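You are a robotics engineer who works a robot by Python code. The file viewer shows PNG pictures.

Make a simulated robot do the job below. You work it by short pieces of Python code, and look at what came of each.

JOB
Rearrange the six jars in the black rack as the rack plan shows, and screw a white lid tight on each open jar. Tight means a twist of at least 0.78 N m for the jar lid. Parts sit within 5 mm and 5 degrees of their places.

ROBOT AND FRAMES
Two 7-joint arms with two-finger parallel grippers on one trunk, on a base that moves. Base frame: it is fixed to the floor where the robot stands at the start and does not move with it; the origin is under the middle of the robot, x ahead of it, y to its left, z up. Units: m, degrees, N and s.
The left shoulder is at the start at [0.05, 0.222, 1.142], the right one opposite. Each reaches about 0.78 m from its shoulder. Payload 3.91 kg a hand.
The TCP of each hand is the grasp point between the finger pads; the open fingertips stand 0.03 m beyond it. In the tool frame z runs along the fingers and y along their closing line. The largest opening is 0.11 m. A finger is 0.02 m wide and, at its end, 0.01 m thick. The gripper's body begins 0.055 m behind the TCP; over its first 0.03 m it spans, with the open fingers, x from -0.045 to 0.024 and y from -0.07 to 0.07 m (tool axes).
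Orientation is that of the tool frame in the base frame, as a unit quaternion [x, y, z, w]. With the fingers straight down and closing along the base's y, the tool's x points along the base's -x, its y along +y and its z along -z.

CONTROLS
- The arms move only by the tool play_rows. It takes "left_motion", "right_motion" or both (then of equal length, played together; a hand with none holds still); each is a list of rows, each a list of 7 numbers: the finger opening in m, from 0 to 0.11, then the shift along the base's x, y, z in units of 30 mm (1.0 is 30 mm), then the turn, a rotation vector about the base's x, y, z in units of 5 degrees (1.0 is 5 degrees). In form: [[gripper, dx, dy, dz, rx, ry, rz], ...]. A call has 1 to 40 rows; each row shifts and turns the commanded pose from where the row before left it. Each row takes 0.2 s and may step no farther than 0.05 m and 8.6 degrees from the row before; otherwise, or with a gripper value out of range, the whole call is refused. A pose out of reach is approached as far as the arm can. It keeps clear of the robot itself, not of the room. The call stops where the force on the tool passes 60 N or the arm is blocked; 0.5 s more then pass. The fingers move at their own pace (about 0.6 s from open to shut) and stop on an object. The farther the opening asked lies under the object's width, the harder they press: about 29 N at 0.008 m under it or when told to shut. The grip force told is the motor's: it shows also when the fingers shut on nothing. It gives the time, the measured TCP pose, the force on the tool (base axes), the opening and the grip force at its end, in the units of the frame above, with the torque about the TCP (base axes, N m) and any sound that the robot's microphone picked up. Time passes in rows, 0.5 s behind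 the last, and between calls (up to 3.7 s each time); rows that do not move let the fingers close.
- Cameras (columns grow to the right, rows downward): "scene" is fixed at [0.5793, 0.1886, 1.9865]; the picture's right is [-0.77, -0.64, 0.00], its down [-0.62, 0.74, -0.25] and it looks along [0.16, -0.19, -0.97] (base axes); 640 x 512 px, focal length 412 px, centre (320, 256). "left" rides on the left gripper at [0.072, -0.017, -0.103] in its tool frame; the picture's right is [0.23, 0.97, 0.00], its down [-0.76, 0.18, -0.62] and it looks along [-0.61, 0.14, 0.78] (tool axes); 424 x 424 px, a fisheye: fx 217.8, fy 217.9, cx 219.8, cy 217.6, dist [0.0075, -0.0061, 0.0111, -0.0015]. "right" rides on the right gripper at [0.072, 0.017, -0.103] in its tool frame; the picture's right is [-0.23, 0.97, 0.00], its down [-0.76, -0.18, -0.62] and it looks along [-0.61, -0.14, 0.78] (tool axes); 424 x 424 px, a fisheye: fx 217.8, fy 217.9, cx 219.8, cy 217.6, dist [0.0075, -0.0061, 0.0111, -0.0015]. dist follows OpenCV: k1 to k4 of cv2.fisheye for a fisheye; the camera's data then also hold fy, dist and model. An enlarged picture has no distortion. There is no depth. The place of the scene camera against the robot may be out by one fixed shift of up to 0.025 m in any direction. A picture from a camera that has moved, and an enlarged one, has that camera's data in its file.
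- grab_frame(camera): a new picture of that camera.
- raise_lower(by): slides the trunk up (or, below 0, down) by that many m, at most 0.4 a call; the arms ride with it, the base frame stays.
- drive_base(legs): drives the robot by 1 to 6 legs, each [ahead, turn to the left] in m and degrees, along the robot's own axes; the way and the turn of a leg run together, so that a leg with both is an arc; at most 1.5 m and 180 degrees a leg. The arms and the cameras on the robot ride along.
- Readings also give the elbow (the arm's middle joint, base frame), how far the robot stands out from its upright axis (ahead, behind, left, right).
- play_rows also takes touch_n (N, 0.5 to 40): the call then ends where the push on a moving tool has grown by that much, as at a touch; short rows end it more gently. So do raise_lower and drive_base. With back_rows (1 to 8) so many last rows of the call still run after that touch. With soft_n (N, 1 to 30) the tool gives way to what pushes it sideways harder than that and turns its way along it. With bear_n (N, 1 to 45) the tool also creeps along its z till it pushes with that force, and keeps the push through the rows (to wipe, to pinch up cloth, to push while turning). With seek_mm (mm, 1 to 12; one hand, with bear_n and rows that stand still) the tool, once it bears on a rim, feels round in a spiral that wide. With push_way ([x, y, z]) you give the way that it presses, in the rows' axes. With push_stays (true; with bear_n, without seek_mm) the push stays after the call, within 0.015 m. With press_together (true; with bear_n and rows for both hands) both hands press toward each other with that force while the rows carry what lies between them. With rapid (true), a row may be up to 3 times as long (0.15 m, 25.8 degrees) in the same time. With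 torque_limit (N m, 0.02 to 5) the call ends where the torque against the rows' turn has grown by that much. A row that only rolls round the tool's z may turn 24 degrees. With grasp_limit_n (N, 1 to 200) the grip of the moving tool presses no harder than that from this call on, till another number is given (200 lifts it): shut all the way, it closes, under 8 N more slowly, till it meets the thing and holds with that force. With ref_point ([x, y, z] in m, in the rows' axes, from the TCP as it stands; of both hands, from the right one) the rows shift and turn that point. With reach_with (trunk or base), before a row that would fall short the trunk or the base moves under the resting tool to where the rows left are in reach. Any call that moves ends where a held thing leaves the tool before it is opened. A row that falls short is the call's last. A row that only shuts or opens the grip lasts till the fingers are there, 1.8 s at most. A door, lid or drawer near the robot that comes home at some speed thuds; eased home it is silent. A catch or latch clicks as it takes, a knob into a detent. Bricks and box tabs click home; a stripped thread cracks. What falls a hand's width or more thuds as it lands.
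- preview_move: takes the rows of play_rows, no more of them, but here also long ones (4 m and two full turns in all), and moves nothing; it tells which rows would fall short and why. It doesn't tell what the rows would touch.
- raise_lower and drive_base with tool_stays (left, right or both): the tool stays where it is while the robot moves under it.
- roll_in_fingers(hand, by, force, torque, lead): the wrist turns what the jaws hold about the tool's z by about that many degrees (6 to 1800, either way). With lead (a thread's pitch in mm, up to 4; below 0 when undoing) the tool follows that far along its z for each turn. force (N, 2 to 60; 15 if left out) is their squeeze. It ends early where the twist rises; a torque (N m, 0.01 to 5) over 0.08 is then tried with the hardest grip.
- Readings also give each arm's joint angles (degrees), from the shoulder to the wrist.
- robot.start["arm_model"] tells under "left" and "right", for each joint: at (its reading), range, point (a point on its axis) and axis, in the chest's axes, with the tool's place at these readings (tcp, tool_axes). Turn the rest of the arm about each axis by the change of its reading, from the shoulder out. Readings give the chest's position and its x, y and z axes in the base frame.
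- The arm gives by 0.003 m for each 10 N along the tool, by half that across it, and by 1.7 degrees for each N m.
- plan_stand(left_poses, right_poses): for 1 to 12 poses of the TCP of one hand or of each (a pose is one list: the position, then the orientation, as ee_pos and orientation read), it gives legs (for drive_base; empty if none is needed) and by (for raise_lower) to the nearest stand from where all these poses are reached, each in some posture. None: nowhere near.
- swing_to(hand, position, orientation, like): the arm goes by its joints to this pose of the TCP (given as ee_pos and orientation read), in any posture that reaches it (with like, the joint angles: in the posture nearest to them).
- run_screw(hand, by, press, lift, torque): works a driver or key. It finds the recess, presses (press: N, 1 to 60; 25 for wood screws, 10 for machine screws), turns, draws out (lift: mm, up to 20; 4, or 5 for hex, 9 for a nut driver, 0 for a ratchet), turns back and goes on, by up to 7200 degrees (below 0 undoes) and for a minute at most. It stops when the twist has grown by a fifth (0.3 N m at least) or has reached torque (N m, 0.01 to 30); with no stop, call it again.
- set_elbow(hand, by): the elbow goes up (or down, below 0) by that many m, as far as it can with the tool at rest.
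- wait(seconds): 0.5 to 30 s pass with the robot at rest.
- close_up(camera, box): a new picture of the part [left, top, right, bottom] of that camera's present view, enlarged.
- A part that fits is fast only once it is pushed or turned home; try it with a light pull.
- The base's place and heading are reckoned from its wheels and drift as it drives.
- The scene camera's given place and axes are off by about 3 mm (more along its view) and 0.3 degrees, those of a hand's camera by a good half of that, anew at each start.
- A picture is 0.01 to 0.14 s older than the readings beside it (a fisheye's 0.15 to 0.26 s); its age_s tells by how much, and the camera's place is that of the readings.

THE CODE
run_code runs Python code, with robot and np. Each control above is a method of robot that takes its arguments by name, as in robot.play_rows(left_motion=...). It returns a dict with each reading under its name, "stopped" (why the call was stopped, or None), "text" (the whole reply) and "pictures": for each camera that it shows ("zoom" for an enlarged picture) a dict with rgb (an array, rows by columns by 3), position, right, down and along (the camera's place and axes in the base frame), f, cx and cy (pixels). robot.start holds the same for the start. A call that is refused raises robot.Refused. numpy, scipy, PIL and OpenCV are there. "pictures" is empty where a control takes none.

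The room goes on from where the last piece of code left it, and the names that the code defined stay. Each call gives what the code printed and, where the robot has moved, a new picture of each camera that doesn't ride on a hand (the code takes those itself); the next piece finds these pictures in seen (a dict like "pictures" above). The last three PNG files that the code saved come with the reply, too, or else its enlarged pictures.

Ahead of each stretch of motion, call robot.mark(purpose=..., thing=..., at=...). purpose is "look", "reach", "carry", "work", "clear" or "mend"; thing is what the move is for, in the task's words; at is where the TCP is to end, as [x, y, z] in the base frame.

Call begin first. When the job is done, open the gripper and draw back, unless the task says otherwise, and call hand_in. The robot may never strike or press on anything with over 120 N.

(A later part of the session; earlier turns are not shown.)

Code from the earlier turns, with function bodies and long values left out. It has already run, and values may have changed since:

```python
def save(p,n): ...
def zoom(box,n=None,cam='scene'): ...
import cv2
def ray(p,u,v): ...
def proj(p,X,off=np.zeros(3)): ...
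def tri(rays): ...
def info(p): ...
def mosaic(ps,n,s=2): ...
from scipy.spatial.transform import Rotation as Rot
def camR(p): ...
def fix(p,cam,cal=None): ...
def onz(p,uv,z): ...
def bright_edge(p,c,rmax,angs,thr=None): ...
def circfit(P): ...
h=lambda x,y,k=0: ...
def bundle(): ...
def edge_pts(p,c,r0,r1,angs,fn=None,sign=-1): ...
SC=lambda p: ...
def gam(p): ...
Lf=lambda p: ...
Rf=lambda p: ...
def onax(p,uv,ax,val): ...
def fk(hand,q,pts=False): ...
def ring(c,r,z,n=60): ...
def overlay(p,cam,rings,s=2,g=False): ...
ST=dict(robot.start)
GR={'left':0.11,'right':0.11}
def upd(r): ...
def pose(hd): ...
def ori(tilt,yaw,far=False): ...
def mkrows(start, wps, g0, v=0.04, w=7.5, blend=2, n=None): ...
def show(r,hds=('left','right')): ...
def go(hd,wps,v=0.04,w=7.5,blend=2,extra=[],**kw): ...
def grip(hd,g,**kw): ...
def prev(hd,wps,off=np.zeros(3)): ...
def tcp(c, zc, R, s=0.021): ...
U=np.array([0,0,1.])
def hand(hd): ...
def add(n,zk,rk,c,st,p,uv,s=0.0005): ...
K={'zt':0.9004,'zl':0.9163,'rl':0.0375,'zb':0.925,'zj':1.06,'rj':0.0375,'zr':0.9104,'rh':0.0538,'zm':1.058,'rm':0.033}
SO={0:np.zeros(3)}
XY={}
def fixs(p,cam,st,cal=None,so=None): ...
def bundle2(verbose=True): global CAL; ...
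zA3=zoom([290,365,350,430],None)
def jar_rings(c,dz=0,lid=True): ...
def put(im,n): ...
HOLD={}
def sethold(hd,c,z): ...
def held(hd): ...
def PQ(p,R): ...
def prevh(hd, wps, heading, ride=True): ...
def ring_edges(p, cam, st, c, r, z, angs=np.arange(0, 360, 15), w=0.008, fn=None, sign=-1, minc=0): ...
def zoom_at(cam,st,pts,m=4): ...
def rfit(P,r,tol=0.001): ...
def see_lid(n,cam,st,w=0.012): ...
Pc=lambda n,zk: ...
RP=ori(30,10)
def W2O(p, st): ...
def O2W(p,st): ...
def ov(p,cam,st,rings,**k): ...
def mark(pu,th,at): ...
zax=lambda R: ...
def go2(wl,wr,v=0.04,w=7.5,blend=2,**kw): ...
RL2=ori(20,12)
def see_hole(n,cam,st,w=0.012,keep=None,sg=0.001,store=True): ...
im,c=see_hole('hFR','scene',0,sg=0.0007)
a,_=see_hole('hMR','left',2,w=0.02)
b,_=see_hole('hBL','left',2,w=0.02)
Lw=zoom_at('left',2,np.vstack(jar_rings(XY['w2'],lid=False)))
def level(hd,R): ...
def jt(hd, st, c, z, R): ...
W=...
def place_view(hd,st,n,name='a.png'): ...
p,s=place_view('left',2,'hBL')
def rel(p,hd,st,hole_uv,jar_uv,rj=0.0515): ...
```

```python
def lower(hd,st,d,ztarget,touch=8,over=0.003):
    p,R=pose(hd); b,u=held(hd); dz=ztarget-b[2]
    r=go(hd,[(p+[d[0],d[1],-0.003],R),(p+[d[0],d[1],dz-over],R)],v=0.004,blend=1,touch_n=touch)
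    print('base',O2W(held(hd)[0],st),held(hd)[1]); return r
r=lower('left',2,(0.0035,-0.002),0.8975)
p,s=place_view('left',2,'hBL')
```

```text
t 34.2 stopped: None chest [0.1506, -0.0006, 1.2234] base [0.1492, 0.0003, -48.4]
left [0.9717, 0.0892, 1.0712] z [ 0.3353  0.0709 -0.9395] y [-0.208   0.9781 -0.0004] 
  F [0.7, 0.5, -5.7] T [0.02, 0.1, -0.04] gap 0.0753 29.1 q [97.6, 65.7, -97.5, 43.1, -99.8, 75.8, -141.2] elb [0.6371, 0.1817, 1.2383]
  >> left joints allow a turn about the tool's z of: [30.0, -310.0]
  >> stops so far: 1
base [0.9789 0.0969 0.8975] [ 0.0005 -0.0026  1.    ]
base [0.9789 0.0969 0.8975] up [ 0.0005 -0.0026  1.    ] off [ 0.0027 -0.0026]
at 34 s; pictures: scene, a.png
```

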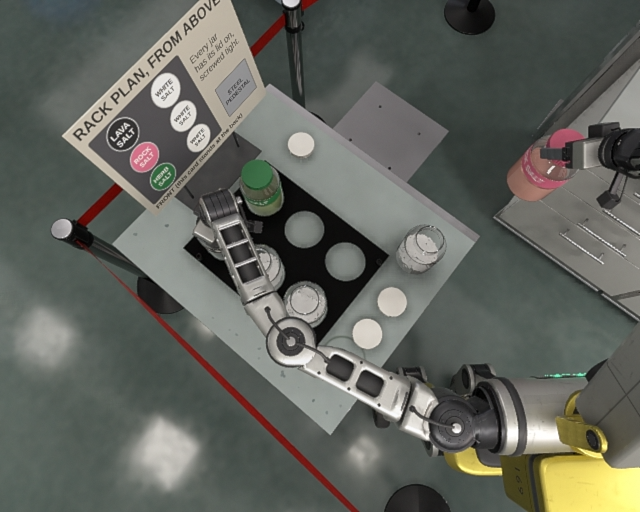

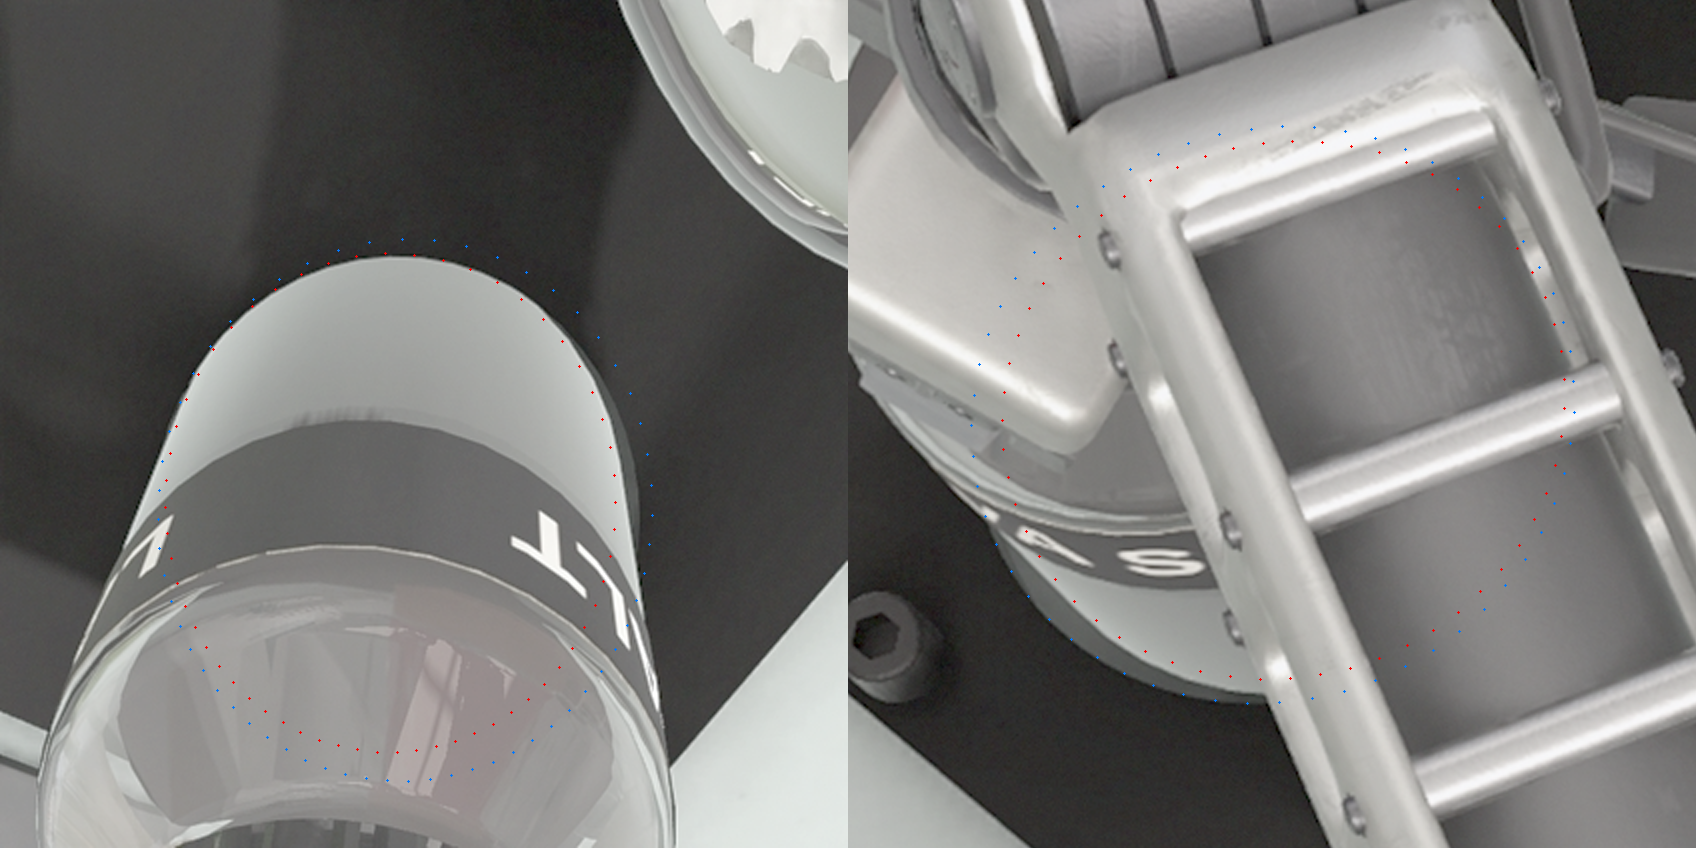

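```python
def release(hd,g=0.10,dz=0.0):
    r=upd(robot.play_rows(**{hd+'_motion':([[GR[hd],0,0,dz/0.03,0,0,0]] if dz else [])+[[g,0,0,0,0,0,0]]})); GR[hd]=g; show(r,(hd,)); return r
p0,R0=pose('left')
mark('clear','lava salt jar',p0-0.04*zax(R0))
release('left',0.10,-0.0012)
g=W2O(tcp(XY['w2'],K['zm']-0.008,RL2),2)
mark('reach','white salt jar',g)
r=go('left',[(p0-0.04*zax(R0),RL2),(g-0.05*zax(RL2)+[0.05,0,0],RL2),(g-0.04*zax(RL2),RL2,0.092)],v=0.035)
Lw=zoom([120,30,330,250],None,'left'); put(ov(Lw,'left',2,jar_rings(XY['w2'],lid=False)),'a.png')
```

```text
t 35.8 stopped: None chest [0.1496, 0.0005, 1.224] base [0.1492, 0.0003, -48.4]
left [0.9715, 0.0905, 1.067] z [ 0.3353  0.0709 -0.9395] y [-0.208   0.9781 -0.0004] 
  F [0.2, -0.5, -0.5] T [0.05, 0.01, 0.04] gap 0.1002 0.1 q [97.1, 65.6, -97.4, 42.7, -99.6, 75.4, -141.4] elb [0.6376, 0.1862, 1.238]
  >> left joints allow a turn about the tool's z of: [30.0, -310.0]
  >> stops so far: 1
t 37.8 stopped: None chest [0.1495, 0.0006, 1.224] base [0.1492, 0.0003, -48.4]
left [0.8135, 0.0872, 1.1087] z [ 0.3375  0.0672 -0.9389] y [-0.2073  0.9783 -0.0045] 
  F [-1.2, 0.5, 0.4] T [-0.01, 0.0, -0.01] gap 0.0919 0.0 q [106.0, 91.5, -93.7, 100.3, -106.9, 94.2, -113.4] elb [0.579, 0.3011, 1.2244]
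  >> left joints allow a turn about the tool's z of: [50.0, -280.0]
  >> stops so far: 1
at 38 s; pictures: scene, a.png
```

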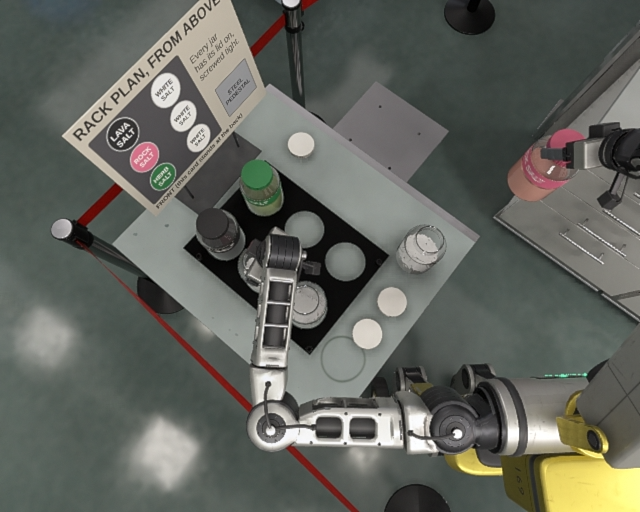

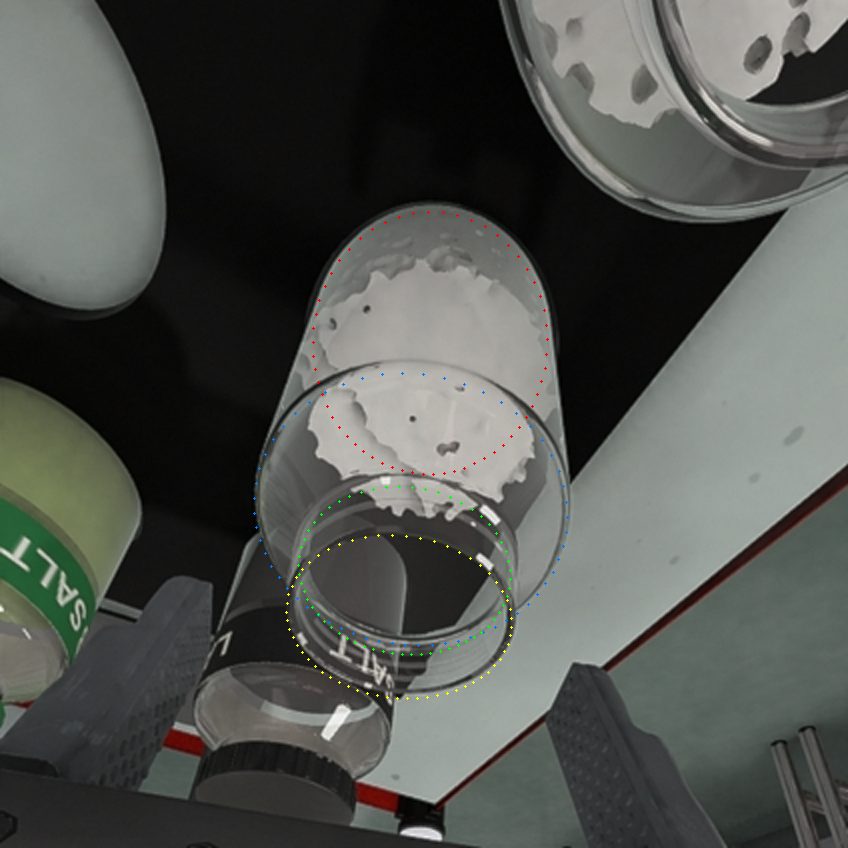

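```python
uv=[h(*q) for q in [(289,612),(305,567),(350,540),(395,534),(450,545),(495,578),(514,622),(495,668),(450,690),(405,694),(350,683),(305,653)]]
for z in(1.055,1.057,1.0585): print(z,circfit(onz(fixs(Lw,'left',2),uv,z)))
add('w2','zm','rm','left',2,Lw,uv,0.0008)
a,_=see_hole('hMR','left',2)
bundle2(False);print(XY['w2'],K,SO)
g=W2O(tcp(XY['w2'],K['zm']-0.0075,RL2),2)
mark('reach','white salt jar',g)
r=go('left',[(g,RL2)],v=0.02)
r=grip('left',0.0)
sethold('left',W2O(np.r_[XY['w2'],0],2),K['zt'])
Lw=zoom([120,30,330,250],None,'left'); b,u=held('left'); put(overlay(Lw,'left',jar_rings(b,lid=False)),'a.png')
```

```text
1.055 (array([0.8353, 0.0997]), np.float64(0.03355607712302754), np.float64(0.0005149704218812498))
1.057 (array([0.8333, 0.0989]), np.float64(0.033015706690908565), np.float64(0.0005066775934799657))
1.0585 (array([0.8319, 0.0984]), np.float64(0.032610428866823804), np.float64(0.0005004579721790386))
hMR left [-0.002  -0.0001] 30 30
cost 76.6 698 bad [('cFL', 'left', 1.6)]
[0.8337 0.0978] {'zt': np.float64(0.8977304702322485), 'zl': np.float64(0.9132209134364712), 'rl': np.float64(0.037638690512405405), 'zb': np.float64(0.9221352777520072), 'zj': np.float64(1.0600664875962977), 'rj': np.float64(0.037678962579965246), 'zr': np.float64(0.9085460899600547), 'rh': np.float64(0.05418032597431988), 'zm': np.float64(1.0576098551825772), 'rm': np.float64(0.03297623126467308)} {0: array([0., 0., 0.]), 1: array([ 0.    , -0.0003, -0.0027]), 2: array([0.0023, 0.004 , 0.0113])}
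t 39.1 stopped: None chest [0.1496, 0.0005, 1.224] base [0.1492, 0.0003, -48.4]
left [0.8244, 0.0913, 1.0688] z [ 0.3336  0.0688 -0.9402] y [-0.2077  0.9782 -0.0021] 
  F [0.2, -0.1, -0.9] T [0.01, 0.0, 0.0] gap 0.0919 0.0 q [101.5, 91.9, -96.6, 98.1, -107.9, 86.7, -113.6] elb [0.5788, 0.3037, 1.2236]
  >> left joints allow a turn about the tool's z of: [50.0, -280.0]
  >> stops so far: 1
t 40.1 stopped: None chest [0.1496, 0.0004, 1.224] base [0.1492, 0.0003, -48.4]
left [0.8241, 0.092, 1.0699] z [ 0.3329  0.075  -0.94  ] y [-0.2107  0.9776  0.0034] 
  F [1.7, -0.8, 0.0] T [0.04, -0.02, 0.05] gap 0.0692 28.9 q [101.5, 91.6, -96.5, 98.1, -108.0, 87.1, -113.6] elb [0.5777, 0.3006, 1.2238]
  >> left_mean force: [-0.09, -0.61, 0.09]
  >> right_mean force: [0.05, -0.12, -9.48]
  >> left joints allow a turn about the tool's z of: [50.0, -280.0]
  >> stops so far: 1
at 40 s; pictures: scene, a.png
```

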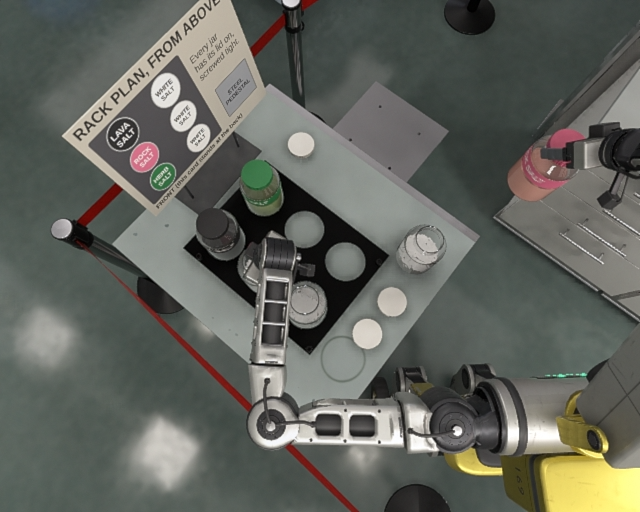

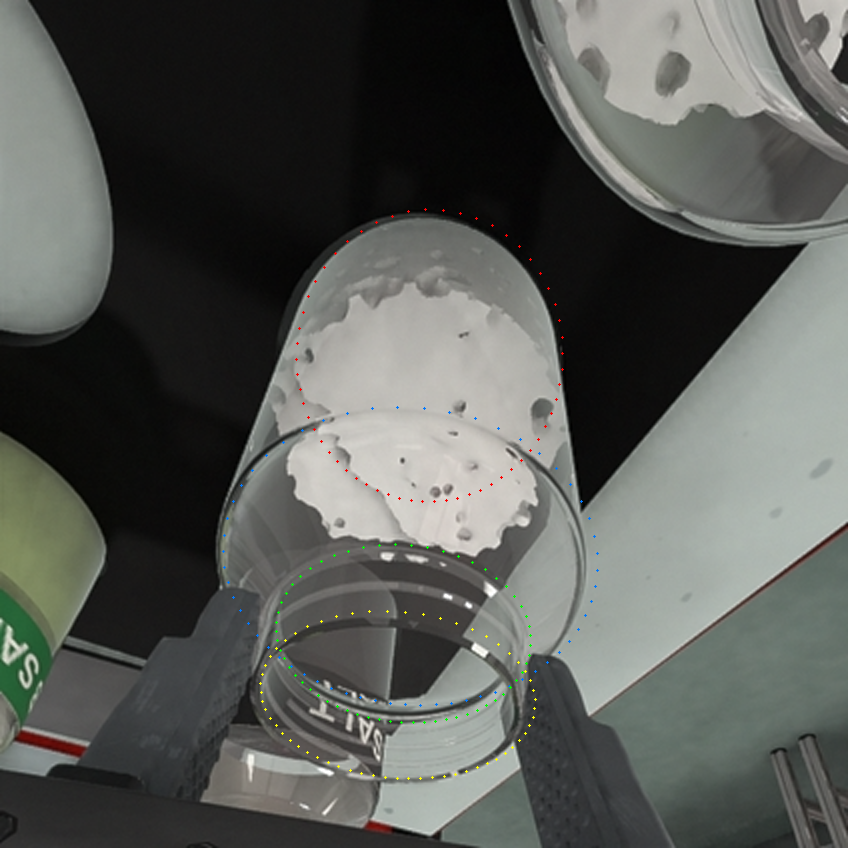

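```python
p0,R0=pose('left')
W=[(p0+0.03*U,R0),jt('left',2,(0.825,0.06),0.936,RL2),jt('left',2,(0.795,0.0),0.938,RL2),jt('left',2,(0.745,-0.05),0.936,RL2),jt('left',2,XY['hFR']+[0.008,0],0.928,RL2),jt('left',2,XY['hFR'],0.917,RL2)]
prev('left',W)
mark('carry','white salt jar',jt('left',2,XY['hFR'],K['zt'],RL2)[0])
r=go('left',W,v=0.025,blend=3)
p,s=place_view('left',2,'hFR')
```

```text
every row is in reach
t 43.4 stopped: None chest [0.1502, -0.0002, 1.2222] base [0.1492, 0.0003, -48.4]
left [0.6792, -0.0735, 1.0896] z [ 0.3269  0.076  -0.942 ] y [-0.209   0.9779  0.0063] 
  F [-0.5, 0.4, -9.0] T [-0.02, 0.09, -0.02] gap 0.0689 29.0 q [105.4, 69.2, -98.3, 118.2, -101.2, 99.1, -73.1] elb [0.6325, 0.2011, 1.2515]
  >> left joints allow a turn about the tool's z of: [100.0, -240.0]
  >> stops so far: 1
base [ 0.6893 -0.0682  0.9174] up [ 0.0065 -0.0016  1.    ] off [-0.0013 -0.0009]
at 44 s; pictures: scene, a.png
```

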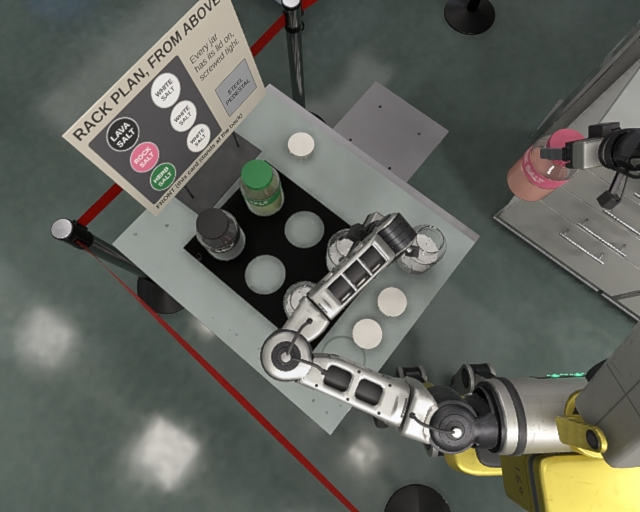

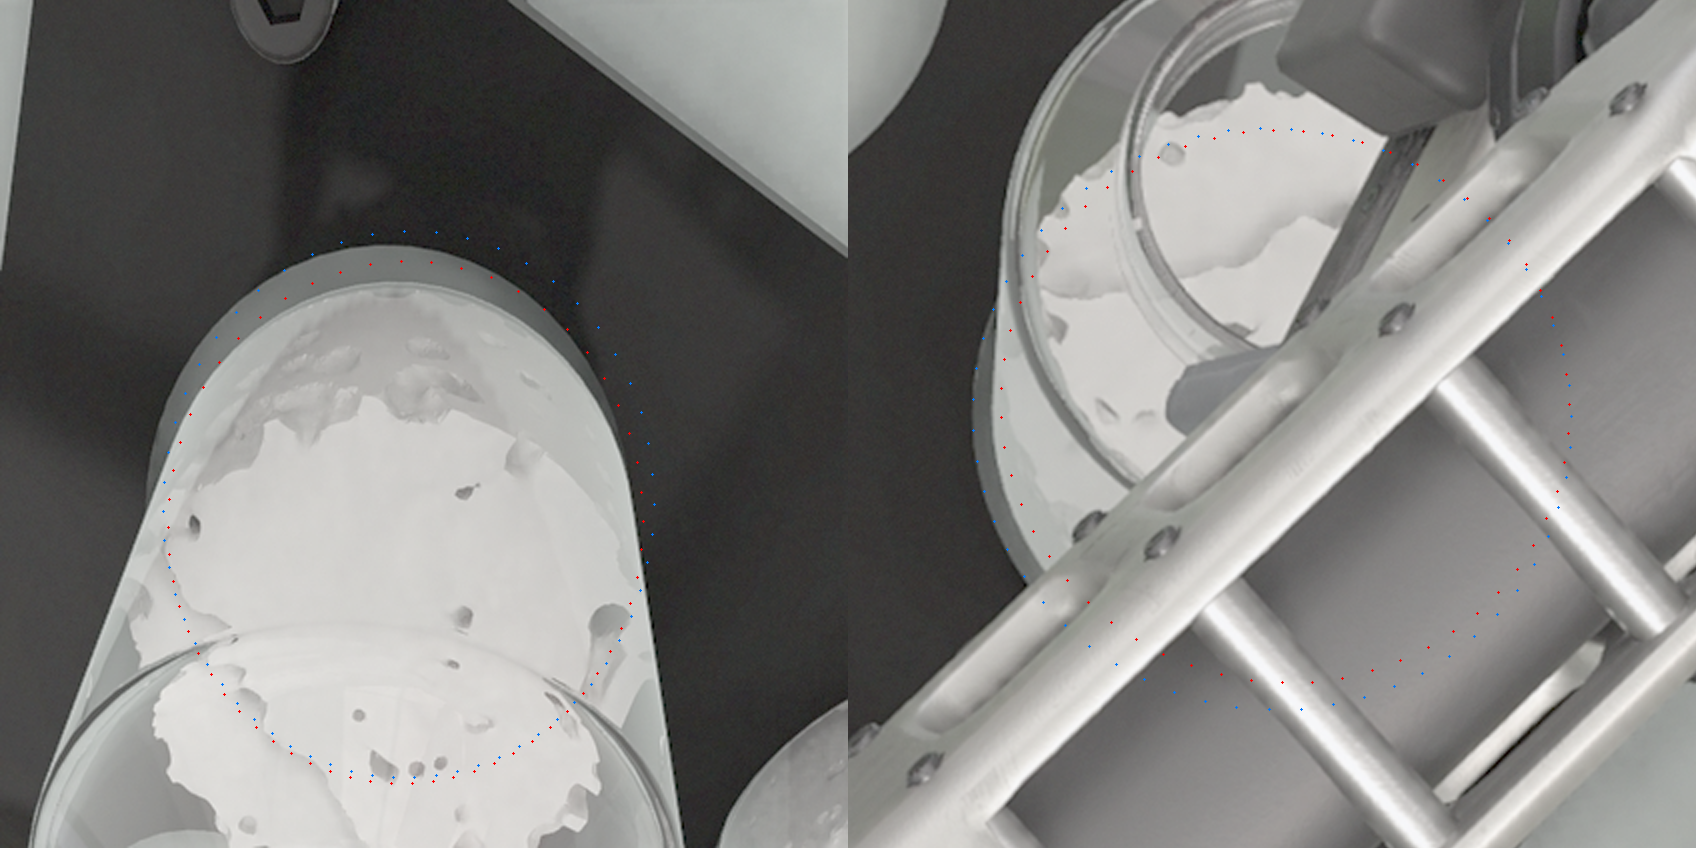

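```python
d=rel(p,'left',2,[(147,485),(162,405),(205,325),(265,276),(330,250),(390,245),(460,257),(530,298),(585,360),(612,415)],[(182,422),(220,355),(280,308),(340,286),(395,282),(460,294),(530,333),(590,400),(620,460)])
im,c=None,None
XY['hML']=XY['w2'].copy(); im,c=see_hole('hML','scene',0,sg=0.0007)
if np.hypot(*d)<0.005:
    r=lower('left',2,d*0.7,0.8975,over=0.004)
    p,s=place_view('left',2,'hFR')
```

```text
hole [ 0.6943 -0.071 ] (array([ 0.6937, -0.0713]), np.float64(0.05364521805967629), np.float64(0.000300271670426078)) jar [ 0.6933 -0.0696] (array([ 0.6935, -0.0693]), np.float64(0.05179515438089763), np.float64(0.0003367616393002268)) model [ 0.6893 -0.0682  0.9174] move [ 0.0011 -0.0014]
hML scene [-0.0006  0.0001] 30 30
t 46.0 stopped: stopped in row 8 (left hand): the force on the tool changed by as much as was asked; the commanded pose now lies on the row's line, as far along as the tool got chest [0.1499, -0.0001, 1.2222] base [0.1492, 0.0003, -48.4]
left [0.681, -0.0732, 1.0691] z [ 0.3269  0.076  -0.942 ] y [-0.209   0.9779  0.0063] 
  F [-1.0, -0.8, -6.3] T [-0.06, 0.08, -0.01] gap 0.0691 29.0 q [102.7, 69.3, -99.3, 118.4, -103.5, 96.6, -72.2] elb [0.6327, 0.1981, 1.2464]
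  >> left joints allow a turn about the tool's z of: [100.0, -240.0]
  >> stops so far: 1
  >> stopped in row 8 (left hand): the force on the tool changed by as much as was asked; the commanded pose now lies on the row's line, as far along as the tool got
base [ 0.6911 -0.0679  0.8969] [ 0.0065 -0.0016  1.    ]
base [ 0.6911 -0.0679  0.8969] up [ 0.0065 -0.0016  1.    ] off [ 0.0004 -0.0006]
at 46 s; pictures: scene, a.png
```

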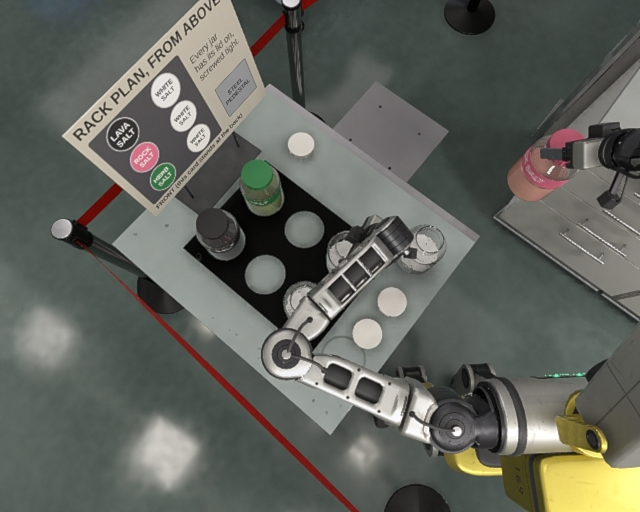

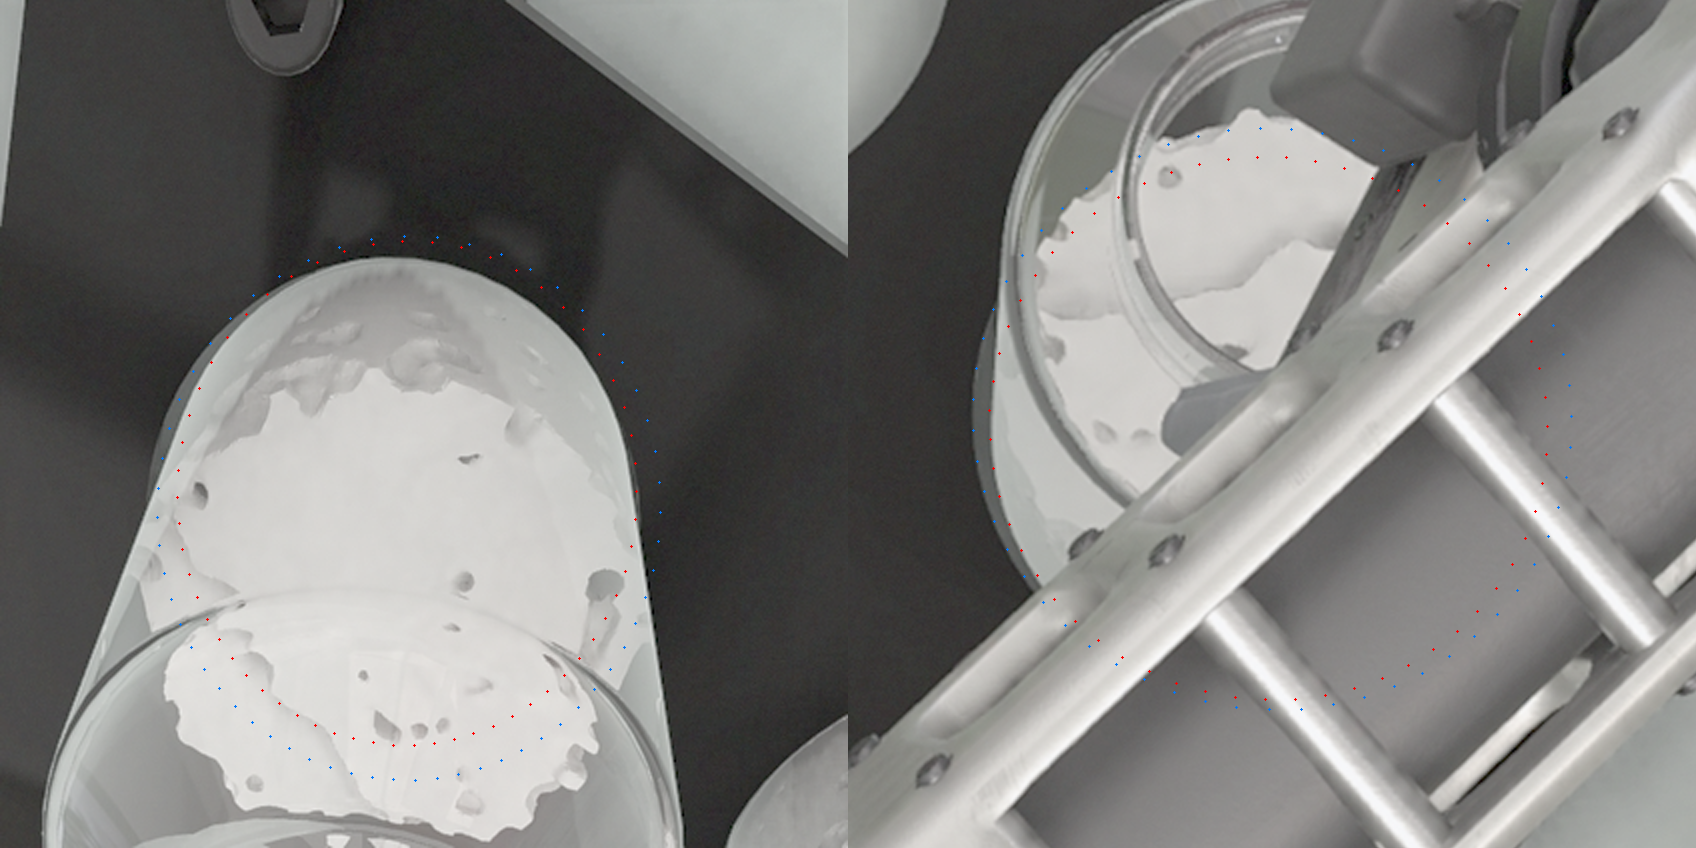

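```python
p0,R0=pose('left')
mark('clear','white salt jar',p0-0.08*zax(R0))
release('left',0.095,-0.0012)
r=go('left',[(p0-0.08*zax(R0),R0)])
def rows_for(hd,wps,heading=None):
    b=np.r_[ST['robot x, y, heading'][:2],0]; T=Rot.from_euler('z',0 if heading is None else ST['robot x, y, heading'][2]-heading,degrees=True)
    p,R=pose(hd);rows=[]
    for wp in wps:
        p2=T.apply(np.array(wp[0])-b)+b;R2=T*wp[1]
        rows.append([GR[hd]]+[float(a) for a in (p2-p)/0.03]+[float(a) for a in np.degrees((R2*R.inv()).as_rotvec())/5]);p,R=p2,R2
    return rows
def prev2(wl,wr,heading=None):
    n=max(len(wl),len(wr)); wl=wl+[wl[-1]]*(n-len(wl)); wr=wr+[wr[-1]]*(n-len(wr))
    try: print(robot.preview_move(left_motion=rows_for('left',wl,heading),right_motion=rows_for('right',wr,heading))['text'])
    except robot.Refused as e: print('REFUSED',e)
def hp(c,hdg,back=0.0,z=0.982,t=80):
    R=ori(t,hdg,True); return (np.r_[c[:2],z]-(0.010+back)*zax(R),R)
for H in (12,17):
  for n,hdg in (('w3',-60),('w1',-45),('hFR',-28)):
    print(H,n,end=' ')
    prev2([([0.47,0.3,1.12],ori(50,-40,True)),hp(XY[n],hdg,0.09),hp(XY[n],hdg)],[(np.r_[XY[n],1.15],ori(0,0))]+[(np.r_[XY[n],1.075],ori(0,y)) for y in(20,20,-60,-150,-240,-290)],H)
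```

```text
t 46.6 stopped: None chest [0.1499, -0.0001, 1.2226] base [0.1492, 0.0003, -48.4]
left [0.6807, -0.0734, 1.0675] z [ 0.3333  0.0687 -0.9403] y [-0.2075  0.9782 -0.0021] 
  F [0.1, -0.1, 0.4] T [0.01, -0.01, 0.01] gap 0.0953 0.1 q [102.4, 69.6, -99.3, 118.7, -104.1, 96.2, -72.0] elb [0.6307, 0.2037, 1.2444]
  >> left joints allow a turn about the tool's z of: [100.0, -240.0]
  >> stops so far: 1
t 48.1 stopped: None chest [0.1498, -0.0001, 1.2226] base [0.1492, 0.0003, -48.4]
left [0.6547, -0.0794, 1.1459] z [ 0.3293  0.0719 -0.9415] y [-0.2064  0.9785  0.0026] 
  F [-0.1, -0.3, 0.5] T [0.02, 0.01, -0.03] gap 0.0953 0.0 q [109.8, 65.8, -92.1, 118.7, -93.8, 107.6, -70.3] elb [0.6309, 0.1887, 1.2668]
  >> left joints allow a turn about the tool's z of: [100.0, -240.0]
  >> stops so far: 1
12 w3 every row is in reach
12 w1 every row is in reach
12 hFR left hand would fall short: row 2, 3, 4, 5, 6, 7 (row 2: the arm would meet the robot's body; short by 0.084 m and 7.0 degrees; another posture of the arm reaches the last pose; with reach_with the robot looks for a place from which the rows are in reach)
17 w3 every row is in reach
17 w1 every row is in reach
17 hFR left hand would fall short: row 2, 3, 4, 5, 6, 7 (row 2: the arm would meet the robot's body; short by 0.077 m and 7.0 degrees; another posture of the arm reaches the last pose; with reach_with the robot looks for a place from which the rows are in reach)
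at 48 s; pictures: scene
```

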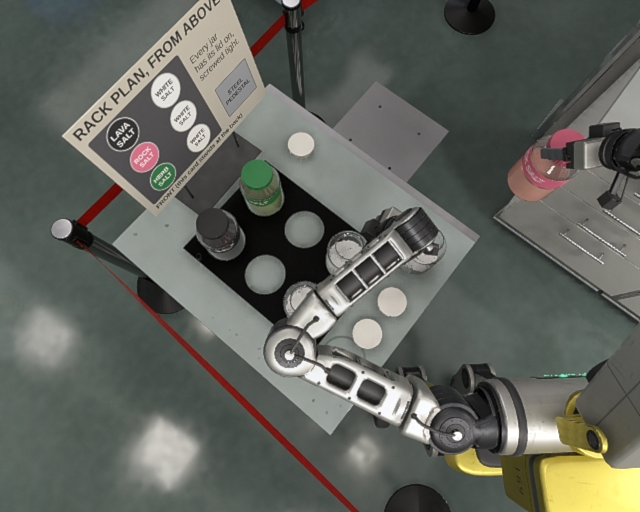

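```python
print(held('right'))
mark('carry','rock salt jar',tcp(XY['hML'],1.051,RP))
r=upd(robot.drive_base(legs=[[0,64.5]])); show(r)
pl=hand('left');pr=hand('right');mosaic([pl,pr],'a.png'); print(held('right'))
```

```text
(array([ 0.4603, -0.4468,  1.0975]), array([0.0003, 0.0019, 1.    ]))
t 51.6 stopped: None chest [0.1506, 0.001, 1.2224] base [0.1524, -0.0005, 18.1]
left [0.424, 0.432, 1.145] z [ 0.0547  0.3318 -0.9418] y [-0.9799  0.199   0.0132] 
  F [0.0, -0.4, -0.5] T [0.04, 0.01, -0.01] gap 0.0953 0.1 q [109.6, 65.4, -92.1, 118.4, -93.6, 108.0, -70.4] elb [0.1712, 0.5152, 1.2683]
right [0.6743, 0.1032, 1.2675] z [ 0.4439  0.2326 -0.8654] y [-0.4643  0.8857 -0.0001] 
  F [0.4, -0.2, -9.7] T [-0.06, 0.1, 0.02] gap 0.0746 29.2 q [112.0, 23.5, -80.7, 84.4, -95.4, 91.4, -127.9] elb [0.5435, -0.2097, 1.3296]
  >> stops so far: 1
(array([0.6833, 0.1079, 1.0976]), array([-0.0017,  0.0019,  1.    ]))
at 52 s; pictures: scene, a.png
```

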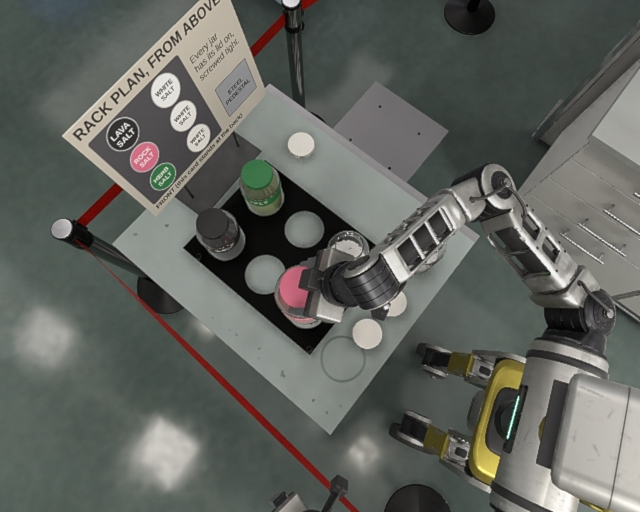

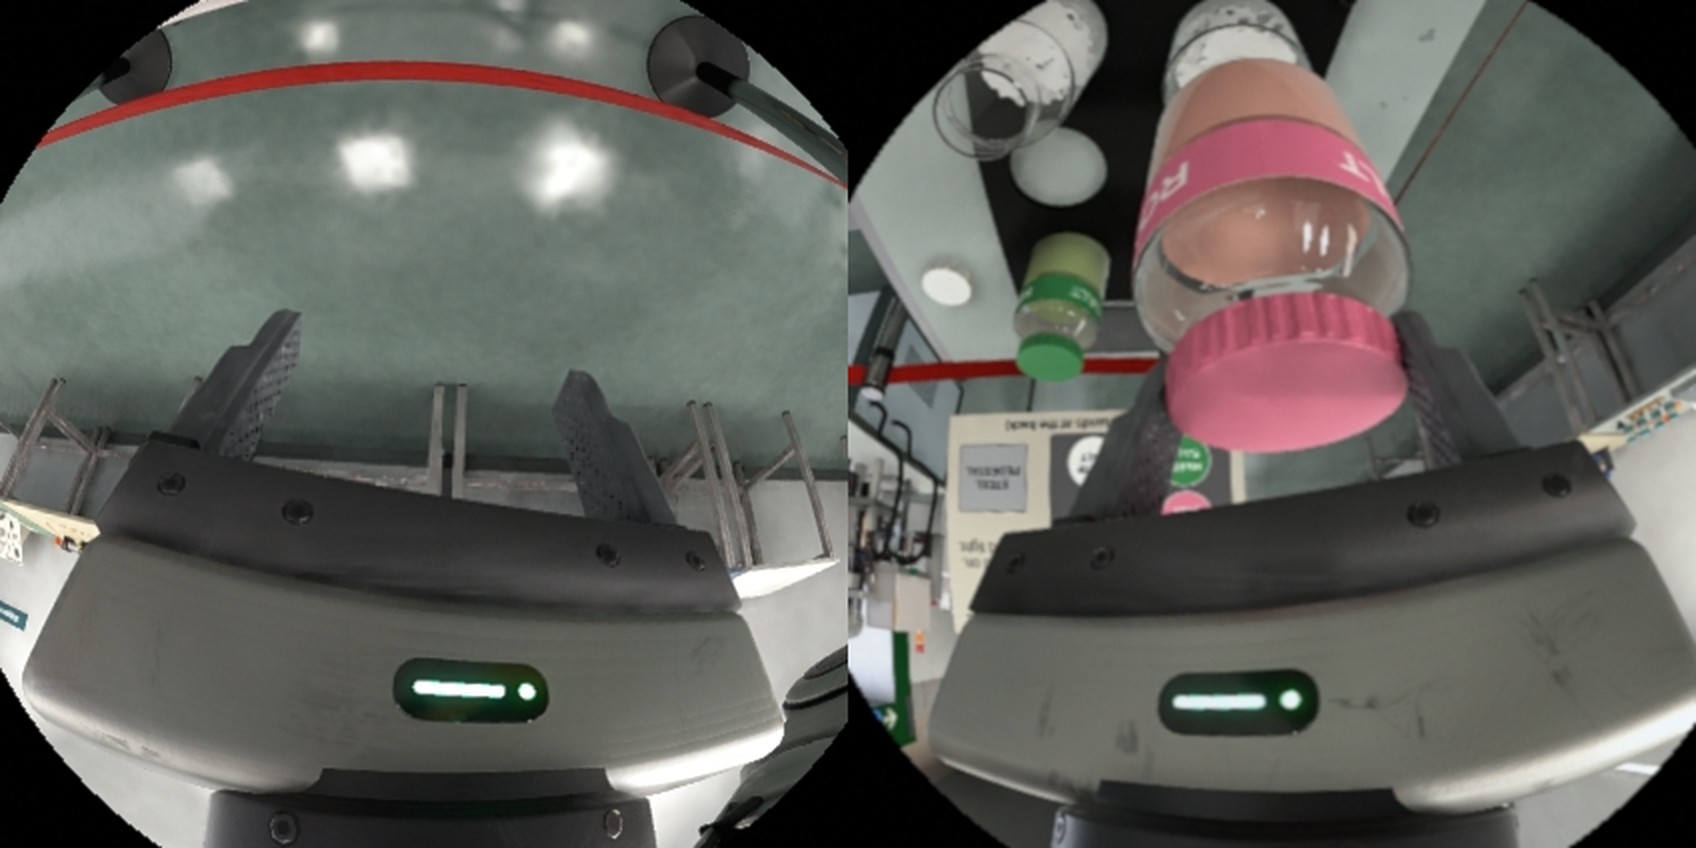

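```python
SO[3]=SO[1].copy()
a,_=see_hole('hMR','right',3,w=0.02)
b=see_lid('lidC','right',3,w=0.02)
add('s4','zt',None,'scene',0,zA3,h(75,175)); XY['s4']=onz(SC(zA3),h(75,175),K['zt'])[0,:2]
c=zoom_at('right',3,[Pc('s4','zt')],28)
put(np.hstack([a,ov(c,'right',3,[Pc('s4','zt')])]),'a.png')
bundle2(False);print(SO)
W=[jt('right',3,(0.78,0.085),1.09,RP),jt('right',3,(0.82,0.085),1.06,RP),jt('right',3,XY['hML'],1.0,RP),jt('right',3,XY['hML'],0.917,RP)]
prev('right',W)
```

```text
hMR right [0.0015 0.0061] 24 30
lidC right [0.0032 0.0072] 23 24
cost 78.4 780 bad [('cFL', 'left', 1.6)]
{0: array([0., 0., 0.]), 1: array([ 0.    , -0.0004, -0.0027]), 2: array([0.0023, 0.004 , 0.0112]), 3: array([-0.0009, -0.0063, -0.0107])}
every row is in reach
at 52 s; pictures: scene, a.png
```

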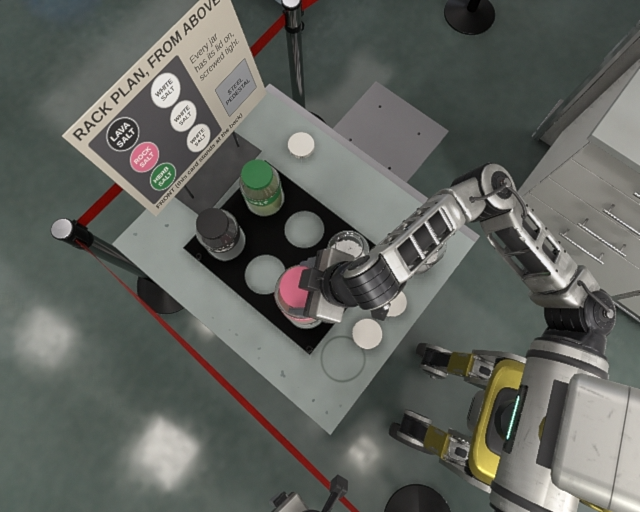

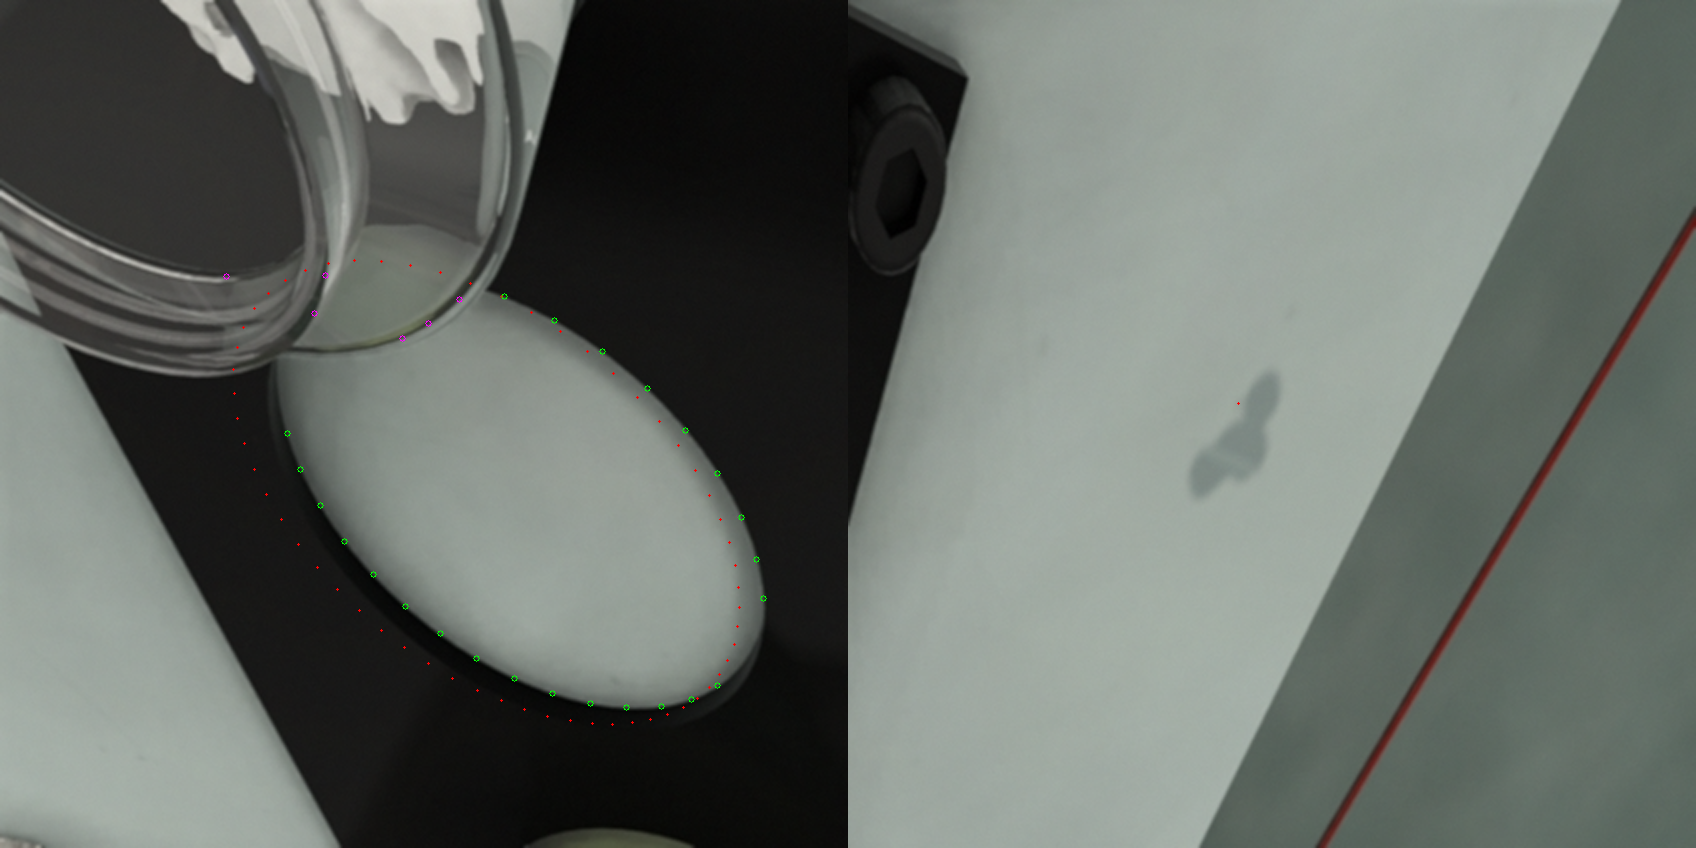

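```python
add('s4','zt',None,'right',3,c,h(1264,398,1),0.0008); add('boltFL','zb',None,'right',3,c,h(900,192,1),0.0008)
bundle2(False);print(SO)
W=[jt('right',3,(0.78,0.09),1.09,RP),jt('right',3,(0.822,0.09),1.06,RP),jt('right',3,XY['hML'],1.0,RP),jt('right',3,XY['hML'],0.917,RP)]
mark('carry','rock salt jar',jt('right',3,XY['hML'],K['zt'],RP)[0])
r=go('right',W,v=0.028,blend=3)
p,s=place_view('right',3,'hML')
```

```text
cost 79.5 784 bad [('cFL', 'left', 1.6)]
{0: array([0., 0., 0.]), 1: array([ 0.0001, -0.0004, -0.0026]), 2: array([0.0025, 0.0039, 0.0113]), 3: array([-0.0007, -0.0065, -0.0111])}
t 55.6 stopped: None chest [0.1509, 0.0008, 1.2224] base [0.1525, -0.0005, 18.1]
right [0.8251, 0.1026, 1.0872] z [ 0.4926  0.0905 -0.8655] y [-0.1708  0.9853  0.0058] 
  F [-0.4, 0.1, -10.2] T [-0.01, 0.07, 0.0] gap 0.0746 28.8 q [94.3, 13.3, -92.1, 53.1, -108.9, 71.7, -128.3] elb [0.5591, -0.1474, 1.2414]
  >> right joints allow a turn about the tool's z of: [310.0, -40.0]
  >> stops so far: 1
base [0.8354 0.0984 0.9173] up [ 0.0003 -0.0035  1.    ] off [0.0022 0.0005]
at 56 s; pictures: scene, a.png
```

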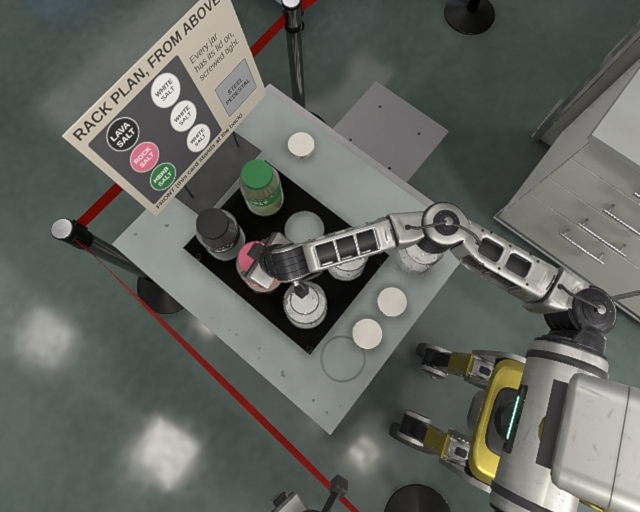

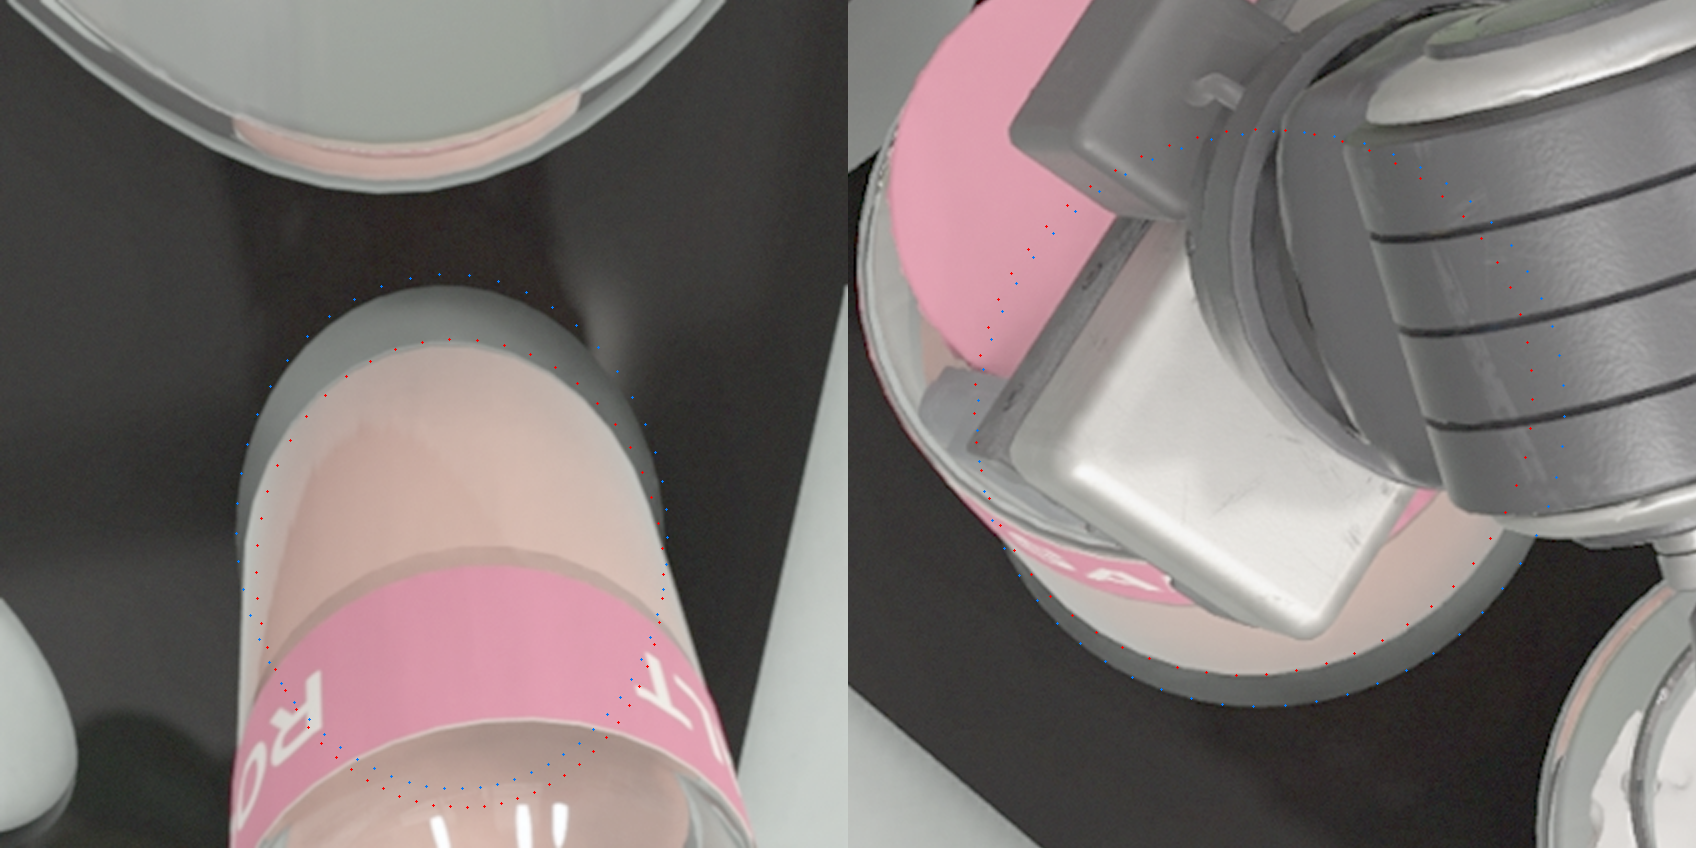

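```python
d=rel(p,'right',3,[(238,530),(250,440),(285,368),(340,316),(400,290),(445,285),(510,298),(575,340),(625,405),(657,480)],[(250,520),(275,440),(320,388),(380,352),(440,340),(500,348),(560,382),(615,440),(650,510)])
if np.hypot(*d)<0.005:
    r=lower('right',3,0.5*d+0.5*np.array([-0.0022,-0.0005]),0.8975,over=0.004)
    p,s=place_view('right',3,'hML')
```

```text
hole [0.8346 0.097 ] (array([0.8341, 0.0971]), np.float64(0.053750390201995214), np.float64(0.00024744663619310966)) jar [0.8355 0.096 ] (array([0.836, 0.096]), np.float64(0.05195073170511679), np.float64(0.00030492818872399904)) model [0.8354 0.0984 0.9173] move [-0.001  0.001]
t 57.9 stopped: stopped in row 8 (right hand): the force on the tool changed by as much as was asked; the commanded pose now lies on the row's line, as far along as the tool got chest [0.1505, 0.0008, 1.2223] base [0.1524, -0.0005, 18.1]
right [0.821, 0.1017, 1.0671] z [ 0.4905  0.0902 -0.8668] y [-0.1707  0.9853  0.006 ] 
  F [-1.2, -0.9, -7.3] T [-0.1, 0.09, 0.01] gap 0.0746 29.4 q [92.6, 14.0, -93.1, 54.7, -110.0, 70.3, -126.5] elb [0.5619, -0.1497, 1.2338]
  >> right joints allow a turn about the tool's z of: [320.0, -40.0]
  >> stops so far: 1
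  >> stopped in row 8 (right hand): the force on the tool changed by as much as was asked; the commanded pose now lies on the row's line, as far along as the tool got
base [0.8308 0.0975 0.8971] [ 0.0027 -0.0033  1.    ]
base [0.8308 0.0975 0.8971] up [ 0.0027 -0.0033  1.    ] off [-0.0024 -0.0004]
at 58 s; pictures: scene, a.png
```

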